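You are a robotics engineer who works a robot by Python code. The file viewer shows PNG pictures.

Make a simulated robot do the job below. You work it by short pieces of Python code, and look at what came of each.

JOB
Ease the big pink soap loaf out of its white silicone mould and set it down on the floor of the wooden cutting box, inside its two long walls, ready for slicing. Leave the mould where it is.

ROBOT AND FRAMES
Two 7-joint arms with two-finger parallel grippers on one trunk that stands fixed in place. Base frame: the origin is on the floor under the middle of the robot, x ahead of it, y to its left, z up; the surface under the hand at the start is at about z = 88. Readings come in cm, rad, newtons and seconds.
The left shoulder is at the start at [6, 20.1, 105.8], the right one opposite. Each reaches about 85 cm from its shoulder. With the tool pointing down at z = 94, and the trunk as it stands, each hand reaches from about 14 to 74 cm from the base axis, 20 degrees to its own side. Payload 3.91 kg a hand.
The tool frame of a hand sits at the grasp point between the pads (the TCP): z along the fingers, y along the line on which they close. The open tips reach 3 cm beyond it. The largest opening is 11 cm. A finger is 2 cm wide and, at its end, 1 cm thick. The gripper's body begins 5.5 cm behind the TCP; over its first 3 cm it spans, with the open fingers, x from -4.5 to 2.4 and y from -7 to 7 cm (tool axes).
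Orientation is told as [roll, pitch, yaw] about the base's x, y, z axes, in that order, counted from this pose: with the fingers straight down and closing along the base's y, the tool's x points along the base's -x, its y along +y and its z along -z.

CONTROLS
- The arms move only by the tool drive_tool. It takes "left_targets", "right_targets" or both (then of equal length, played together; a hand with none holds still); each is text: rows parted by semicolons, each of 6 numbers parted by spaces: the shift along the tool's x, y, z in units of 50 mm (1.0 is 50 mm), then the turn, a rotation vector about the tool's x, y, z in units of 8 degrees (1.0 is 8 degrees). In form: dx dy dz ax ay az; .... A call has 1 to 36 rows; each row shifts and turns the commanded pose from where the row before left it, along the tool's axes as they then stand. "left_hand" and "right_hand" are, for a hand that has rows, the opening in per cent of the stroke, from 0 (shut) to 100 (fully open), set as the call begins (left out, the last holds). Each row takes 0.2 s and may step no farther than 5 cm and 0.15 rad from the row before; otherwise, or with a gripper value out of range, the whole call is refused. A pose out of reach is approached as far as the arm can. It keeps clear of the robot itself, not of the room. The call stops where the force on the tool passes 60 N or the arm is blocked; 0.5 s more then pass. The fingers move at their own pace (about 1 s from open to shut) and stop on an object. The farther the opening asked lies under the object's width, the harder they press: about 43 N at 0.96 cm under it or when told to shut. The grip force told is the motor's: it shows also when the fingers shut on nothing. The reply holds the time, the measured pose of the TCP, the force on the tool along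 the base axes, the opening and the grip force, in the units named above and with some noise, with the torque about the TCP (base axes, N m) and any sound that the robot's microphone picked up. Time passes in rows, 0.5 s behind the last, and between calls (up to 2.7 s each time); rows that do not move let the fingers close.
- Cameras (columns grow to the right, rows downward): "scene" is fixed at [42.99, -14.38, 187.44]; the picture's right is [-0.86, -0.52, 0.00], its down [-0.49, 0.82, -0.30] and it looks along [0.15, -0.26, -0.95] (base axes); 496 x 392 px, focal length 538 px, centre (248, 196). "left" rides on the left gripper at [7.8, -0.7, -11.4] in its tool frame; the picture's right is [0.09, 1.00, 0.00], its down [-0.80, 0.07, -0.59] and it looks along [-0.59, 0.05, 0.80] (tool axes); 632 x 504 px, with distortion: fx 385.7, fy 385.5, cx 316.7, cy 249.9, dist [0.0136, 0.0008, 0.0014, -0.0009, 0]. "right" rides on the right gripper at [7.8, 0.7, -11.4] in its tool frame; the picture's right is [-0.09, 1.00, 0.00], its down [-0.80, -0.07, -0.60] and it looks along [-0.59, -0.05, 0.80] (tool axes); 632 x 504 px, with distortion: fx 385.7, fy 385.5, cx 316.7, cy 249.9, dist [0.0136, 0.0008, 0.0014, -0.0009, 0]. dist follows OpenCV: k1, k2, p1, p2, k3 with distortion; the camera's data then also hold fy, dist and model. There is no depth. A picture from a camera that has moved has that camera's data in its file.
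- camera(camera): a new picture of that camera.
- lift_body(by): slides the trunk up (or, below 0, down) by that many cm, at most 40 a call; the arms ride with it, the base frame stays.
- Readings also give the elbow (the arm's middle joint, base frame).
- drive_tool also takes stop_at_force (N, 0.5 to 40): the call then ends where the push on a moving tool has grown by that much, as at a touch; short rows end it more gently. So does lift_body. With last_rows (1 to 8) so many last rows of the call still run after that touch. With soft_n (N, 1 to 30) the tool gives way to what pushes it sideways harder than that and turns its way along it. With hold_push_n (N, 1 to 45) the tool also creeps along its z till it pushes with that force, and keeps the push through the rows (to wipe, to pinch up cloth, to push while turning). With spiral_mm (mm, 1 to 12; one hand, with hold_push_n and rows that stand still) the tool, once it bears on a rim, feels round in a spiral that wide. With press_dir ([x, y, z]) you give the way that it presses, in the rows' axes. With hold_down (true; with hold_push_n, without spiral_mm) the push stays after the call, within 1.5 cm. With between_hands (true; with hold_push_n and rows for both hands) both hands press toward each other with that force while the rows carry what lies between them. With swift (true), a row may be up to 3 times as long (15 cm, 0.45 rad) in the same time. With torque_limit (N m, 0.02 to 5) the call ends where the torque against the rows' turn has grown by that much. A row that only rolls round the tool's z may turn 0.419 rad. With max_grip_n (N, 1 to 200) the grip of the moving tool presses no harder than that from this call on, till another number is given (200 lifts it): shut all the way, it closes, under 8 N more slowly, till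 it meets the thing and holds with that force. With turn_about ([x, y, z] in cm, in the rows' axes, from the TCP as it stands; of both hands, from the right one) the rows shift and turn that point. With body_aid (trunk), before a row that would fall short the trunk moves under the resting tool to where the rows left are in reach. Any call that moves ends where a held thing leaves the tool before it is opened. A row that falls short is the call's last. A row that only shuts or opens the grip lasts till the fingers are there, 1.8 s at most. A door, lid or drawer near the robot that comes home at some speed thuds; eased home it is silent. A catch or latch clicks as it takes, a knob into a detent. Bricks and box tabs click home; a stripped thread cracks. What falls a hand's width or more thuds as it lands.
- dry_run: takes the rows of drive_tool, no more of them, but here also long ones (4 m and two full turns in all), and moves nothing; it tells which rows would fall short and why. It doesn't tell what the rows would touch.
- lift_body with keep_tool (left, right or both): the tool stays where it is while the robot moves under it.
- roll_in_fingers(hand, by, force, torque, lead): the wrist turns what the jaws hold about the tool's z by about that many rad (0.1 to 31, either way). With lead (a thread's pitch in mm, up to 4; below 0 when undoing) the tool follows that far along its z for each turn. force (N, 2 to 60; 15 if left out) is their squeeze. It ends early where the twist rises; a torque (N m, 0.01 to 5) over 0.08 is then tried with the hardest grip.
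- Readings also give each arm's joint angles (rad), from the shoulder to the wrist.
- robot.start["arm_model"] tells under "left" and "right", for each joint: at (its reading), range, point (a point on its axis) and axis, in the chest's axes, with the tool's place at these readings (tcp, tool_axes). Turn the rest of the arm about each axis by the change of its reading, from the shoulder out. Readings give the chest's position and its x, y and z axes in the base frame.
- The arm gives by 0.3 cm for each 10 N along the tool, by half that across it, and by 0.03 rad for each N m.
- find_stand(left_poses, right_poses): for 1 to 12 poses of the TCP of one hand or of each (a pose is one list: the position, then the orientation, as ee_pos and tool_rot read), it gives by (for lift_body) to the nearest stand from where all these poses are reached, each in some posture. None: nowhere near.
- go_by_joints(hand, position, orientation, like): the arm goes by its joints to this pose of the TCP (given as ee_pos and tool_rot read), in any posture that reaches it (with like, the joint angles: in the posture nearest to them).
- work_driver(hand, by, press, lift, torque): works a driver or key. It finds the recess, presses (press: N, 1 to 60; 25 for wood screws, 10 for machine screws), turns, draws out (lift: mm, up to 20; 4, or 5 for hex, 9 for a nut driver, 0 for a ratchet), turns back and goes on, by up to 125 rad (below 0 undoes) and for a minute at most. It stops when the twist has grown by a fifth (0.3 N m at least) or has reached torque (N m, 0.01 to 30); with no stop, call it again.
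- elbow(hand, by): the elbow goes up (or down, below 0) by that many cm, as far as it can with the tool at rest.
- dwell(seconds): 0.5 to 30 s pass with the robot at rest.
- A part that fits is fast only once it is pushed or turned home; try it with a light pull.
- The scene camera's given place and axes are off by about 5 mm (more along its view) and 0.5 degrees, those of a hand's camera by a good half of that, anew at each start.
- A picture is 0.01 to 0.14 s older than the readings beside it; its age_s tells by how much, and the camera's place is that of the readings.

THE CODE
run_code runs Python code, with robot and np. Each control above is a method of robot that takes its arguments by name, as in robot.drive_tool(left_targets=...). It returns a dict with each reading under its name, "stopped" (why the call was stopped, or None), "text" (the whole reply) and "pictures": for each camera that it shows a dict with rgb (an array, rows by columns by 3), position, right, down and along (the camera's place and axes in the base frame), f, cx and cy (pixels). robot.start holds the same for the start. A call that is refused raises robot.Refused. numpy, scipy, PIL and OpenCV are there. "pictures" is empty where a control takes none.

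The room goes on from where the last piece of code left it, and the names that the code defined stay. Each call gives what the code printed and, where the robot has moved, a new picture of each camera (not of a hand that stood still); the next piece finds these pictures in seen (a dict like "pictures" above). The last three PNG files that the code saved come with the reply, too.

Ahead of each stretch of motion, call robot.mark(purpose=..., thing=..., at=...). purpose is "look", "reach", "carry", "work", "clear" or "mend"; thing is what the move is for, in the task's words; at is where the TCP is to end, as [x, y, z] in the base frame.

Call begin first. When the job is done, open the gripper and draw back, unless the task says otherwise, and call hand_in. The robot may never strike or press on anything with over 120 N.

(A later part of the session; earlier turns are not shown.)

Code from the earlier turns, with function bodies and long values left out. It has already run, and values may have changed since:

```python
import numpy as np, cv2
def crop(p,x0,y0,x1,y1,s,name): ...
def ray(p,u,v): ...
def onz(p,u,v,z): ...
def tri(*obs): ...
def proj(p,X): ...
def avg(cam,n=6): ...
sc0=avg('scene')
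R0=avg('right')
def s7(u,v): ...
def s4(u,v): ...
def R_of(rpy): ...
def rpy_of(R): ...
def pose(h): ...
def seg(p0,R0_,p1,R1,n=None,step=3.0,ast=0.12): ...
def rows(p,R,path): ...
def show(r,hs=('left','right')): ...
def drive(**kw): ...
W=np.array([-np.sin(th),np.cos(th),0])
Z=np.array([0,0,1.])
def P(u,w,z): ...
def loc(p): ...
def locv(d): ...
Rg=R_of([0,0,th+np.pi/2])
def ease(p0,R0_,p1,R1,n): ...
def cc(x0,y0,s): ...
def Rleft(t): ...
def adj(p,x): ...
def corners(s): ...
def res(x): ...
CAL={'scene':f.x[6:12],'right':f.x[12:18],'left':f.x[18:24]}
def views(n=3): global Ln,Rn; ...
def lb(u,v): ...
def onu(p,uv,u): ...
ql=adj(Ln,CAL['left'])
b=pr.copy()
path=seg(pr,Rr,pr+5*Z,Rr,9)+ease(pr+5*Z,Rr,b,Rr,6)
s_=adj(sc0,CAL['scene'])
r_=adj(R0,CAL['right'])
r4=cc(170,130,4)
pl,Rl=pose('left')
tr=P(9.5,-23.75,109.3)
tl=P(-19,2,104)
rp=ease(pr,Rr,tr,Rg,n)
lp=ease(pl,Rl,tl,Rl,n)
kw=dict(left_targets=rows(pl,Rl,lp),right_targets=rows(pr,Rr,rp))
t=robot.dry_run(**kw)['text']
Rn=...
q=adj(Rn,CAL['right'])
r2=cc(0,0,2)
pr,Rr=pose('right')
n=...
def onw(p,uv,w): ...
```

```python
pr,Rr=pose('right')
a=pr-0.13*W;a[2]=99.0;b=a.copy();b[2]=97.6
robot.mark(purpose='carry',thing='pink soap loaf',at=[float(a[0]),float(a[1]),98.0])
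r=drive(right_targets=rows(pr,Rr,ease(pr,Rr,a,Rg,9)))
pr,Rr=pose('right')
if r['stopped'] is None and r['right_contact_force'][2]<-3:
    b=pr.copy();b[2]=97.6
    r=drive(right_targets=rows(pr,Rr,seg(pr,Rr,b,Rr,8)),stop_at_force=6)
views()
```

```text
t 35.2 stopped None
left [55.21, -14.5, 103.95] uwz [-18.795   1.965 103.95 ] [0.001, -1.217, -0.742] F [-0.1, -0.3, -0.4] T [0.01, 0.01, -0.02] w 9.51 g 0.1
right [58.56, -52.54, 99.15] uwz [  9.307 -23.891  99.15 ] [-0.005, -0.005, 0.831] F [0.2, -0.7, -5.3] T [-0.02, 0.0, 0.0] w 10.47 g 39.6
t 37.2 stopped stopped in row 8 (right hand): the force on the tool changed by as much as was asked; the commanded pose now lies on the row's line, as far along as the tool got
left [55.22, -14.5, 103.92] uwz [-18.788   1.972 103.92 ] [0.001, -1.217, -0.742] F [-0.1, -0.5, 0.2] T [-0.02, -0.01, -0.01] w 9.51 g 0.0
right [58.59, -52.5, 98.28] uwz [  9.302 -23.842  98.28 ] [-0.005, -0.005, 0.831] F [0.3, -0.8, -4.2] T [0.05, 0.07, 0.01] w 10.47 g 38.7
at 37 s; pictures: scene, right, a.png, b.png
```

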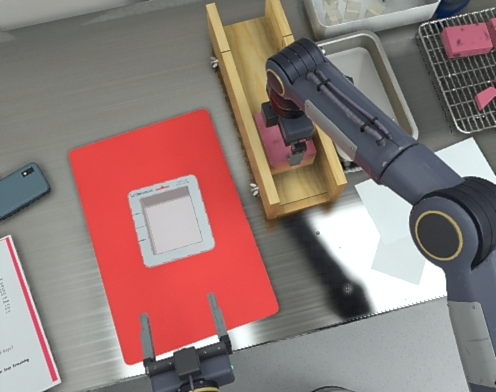

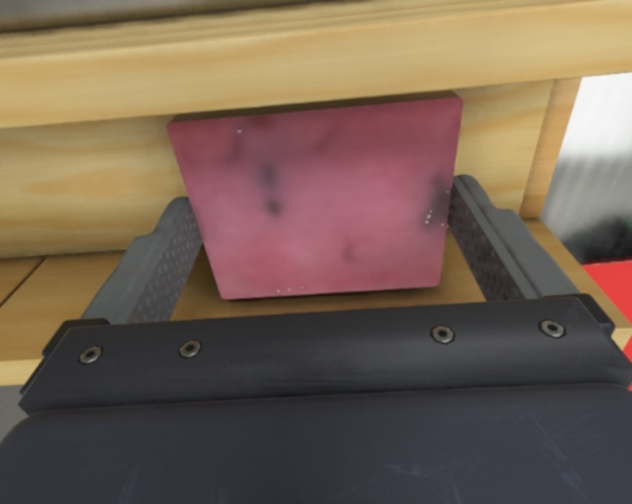

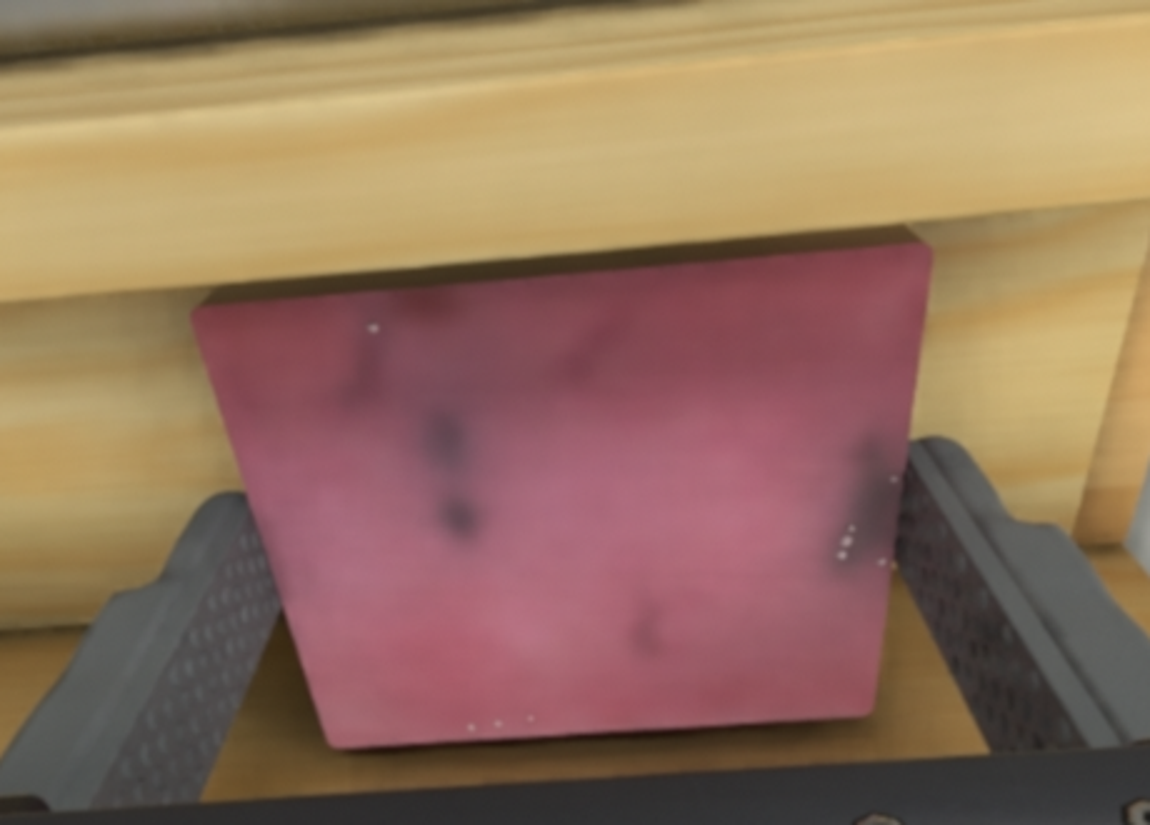

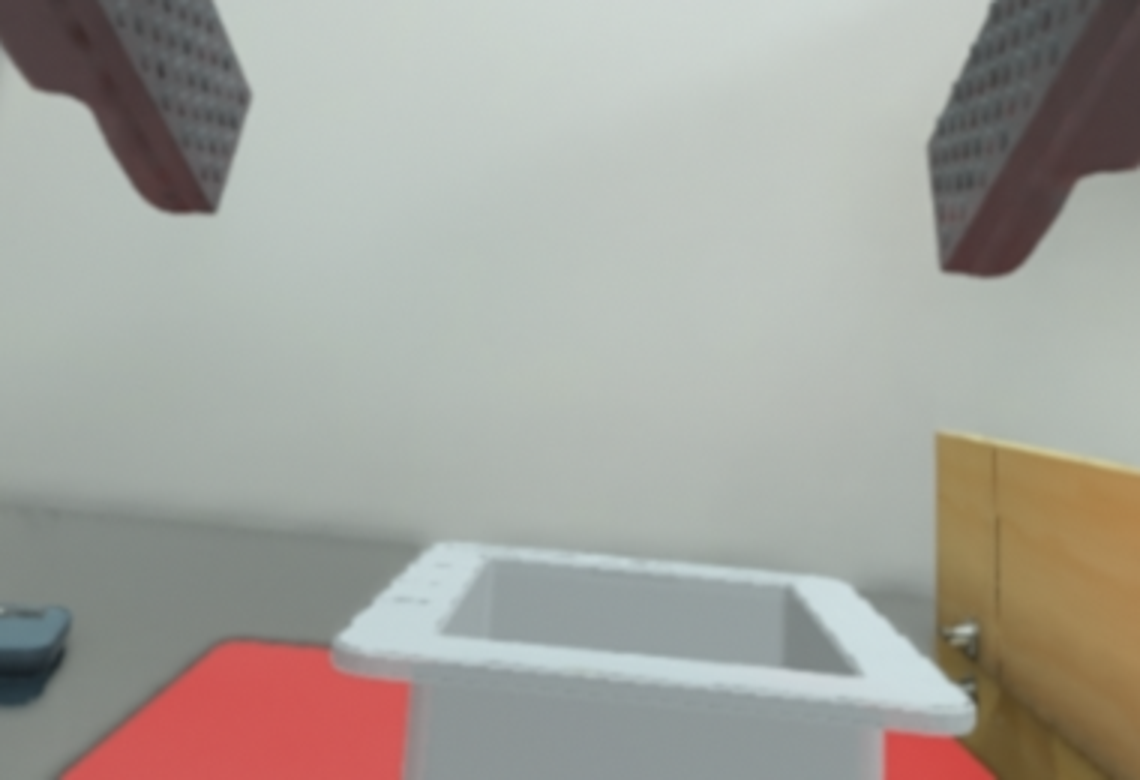

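```python
pr,Rr=pose('right')
a=pr-0.12*Z;b=pr+5*Z;c=P(-8,-30,114)
robot.mark(purpose='clear',thing='pink soap loaf',at=list(map(float,c)))
m=pr+13*Z
bez=[((1-s)**2*b+2*s*(1-s)*m+s*s*c,Rr) for s in (0.14,0.29,0.44,0.58,0.7,0.81,0.9,0.96,1)]
path=[(a,Rr)]*4+[(pr+1.0*Z,Rr),(pr+2.8*Z,Rr),(b,Rr)]+bez
r=drive(right_targets=rows(pr,Rr,path[:4]),right_hand=100)
if r['right_width']>10.85:
    r=drive(right_targets=rows(a,Rr,path[4:]))
scn=avg('scene');crop(scn,0,0,496,392,2.4,'a.png')
```

```text
t 38.7 stopped None
left [55.2, -14.48, 103.94] uwz [-18.816   1.973 103.94 ] [0.001, -1.217, -0.742] F [-0.2, 0.2, 0.9] T [0.01, 0.01, 0.01] w 9.51 g 0.0
right [58.56, -52.47, 98.02] uwz [  9.259 -23.84   98.02 ] [-0.003, -0.005, 0.831] F [0.4, -0.5, 0.0] T [-0.04, 0.02, -0.01] w 10.99 g 0.0
t 41.7 stopped None
left [55.21, -14.49, 103.93] uwz [-18.802   1.973 103.93 ] [0.001, -1.217, -0.742] F [0.1, -0.2, 0.1] T [-0.02, 0.02, 0.01] w 9.51 g 0.0
right [41.73, -45.57, 113.94] uwz [ -7.827 -30.078 113.94 ] [-0.003, -0.005, 0.831] F [0.0, -0.2, 0.1] T [0.02, -0.03, 0.01] w 10.99 g 0.1
at 42 s; pictures: scene, right, a.png
```

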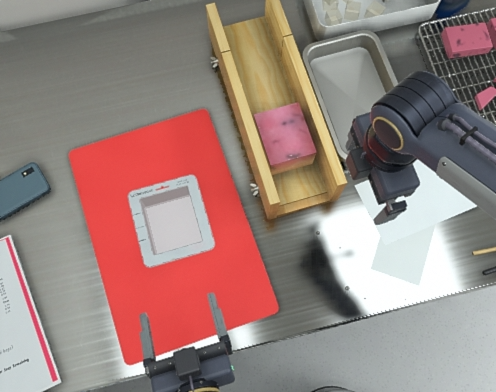

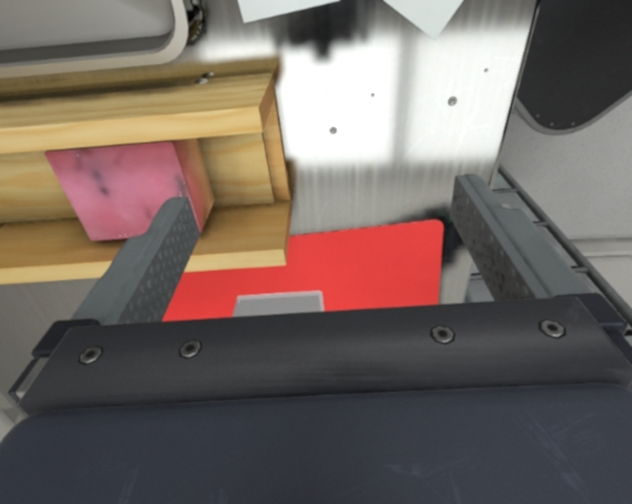

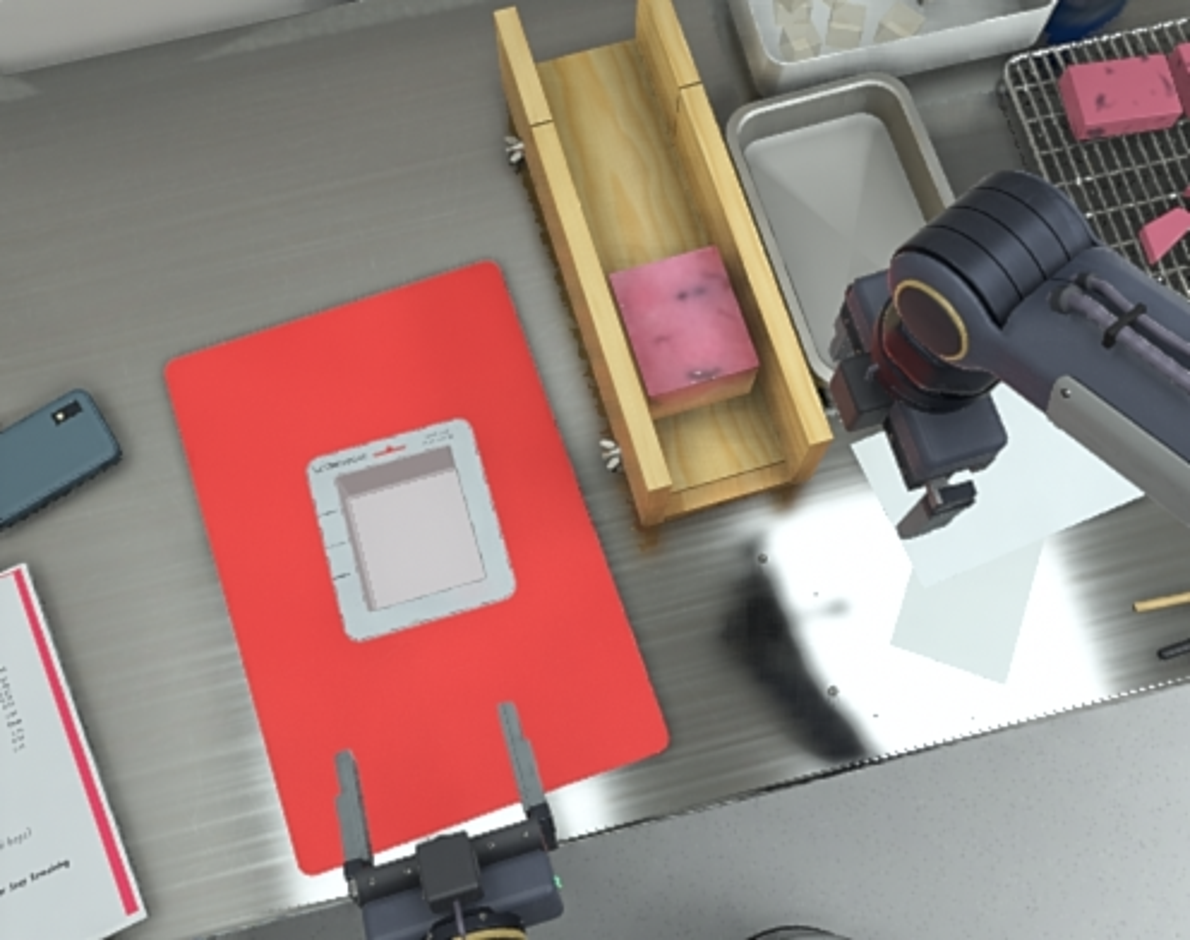

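Request:
hand_in()

```text
Handed in.
```

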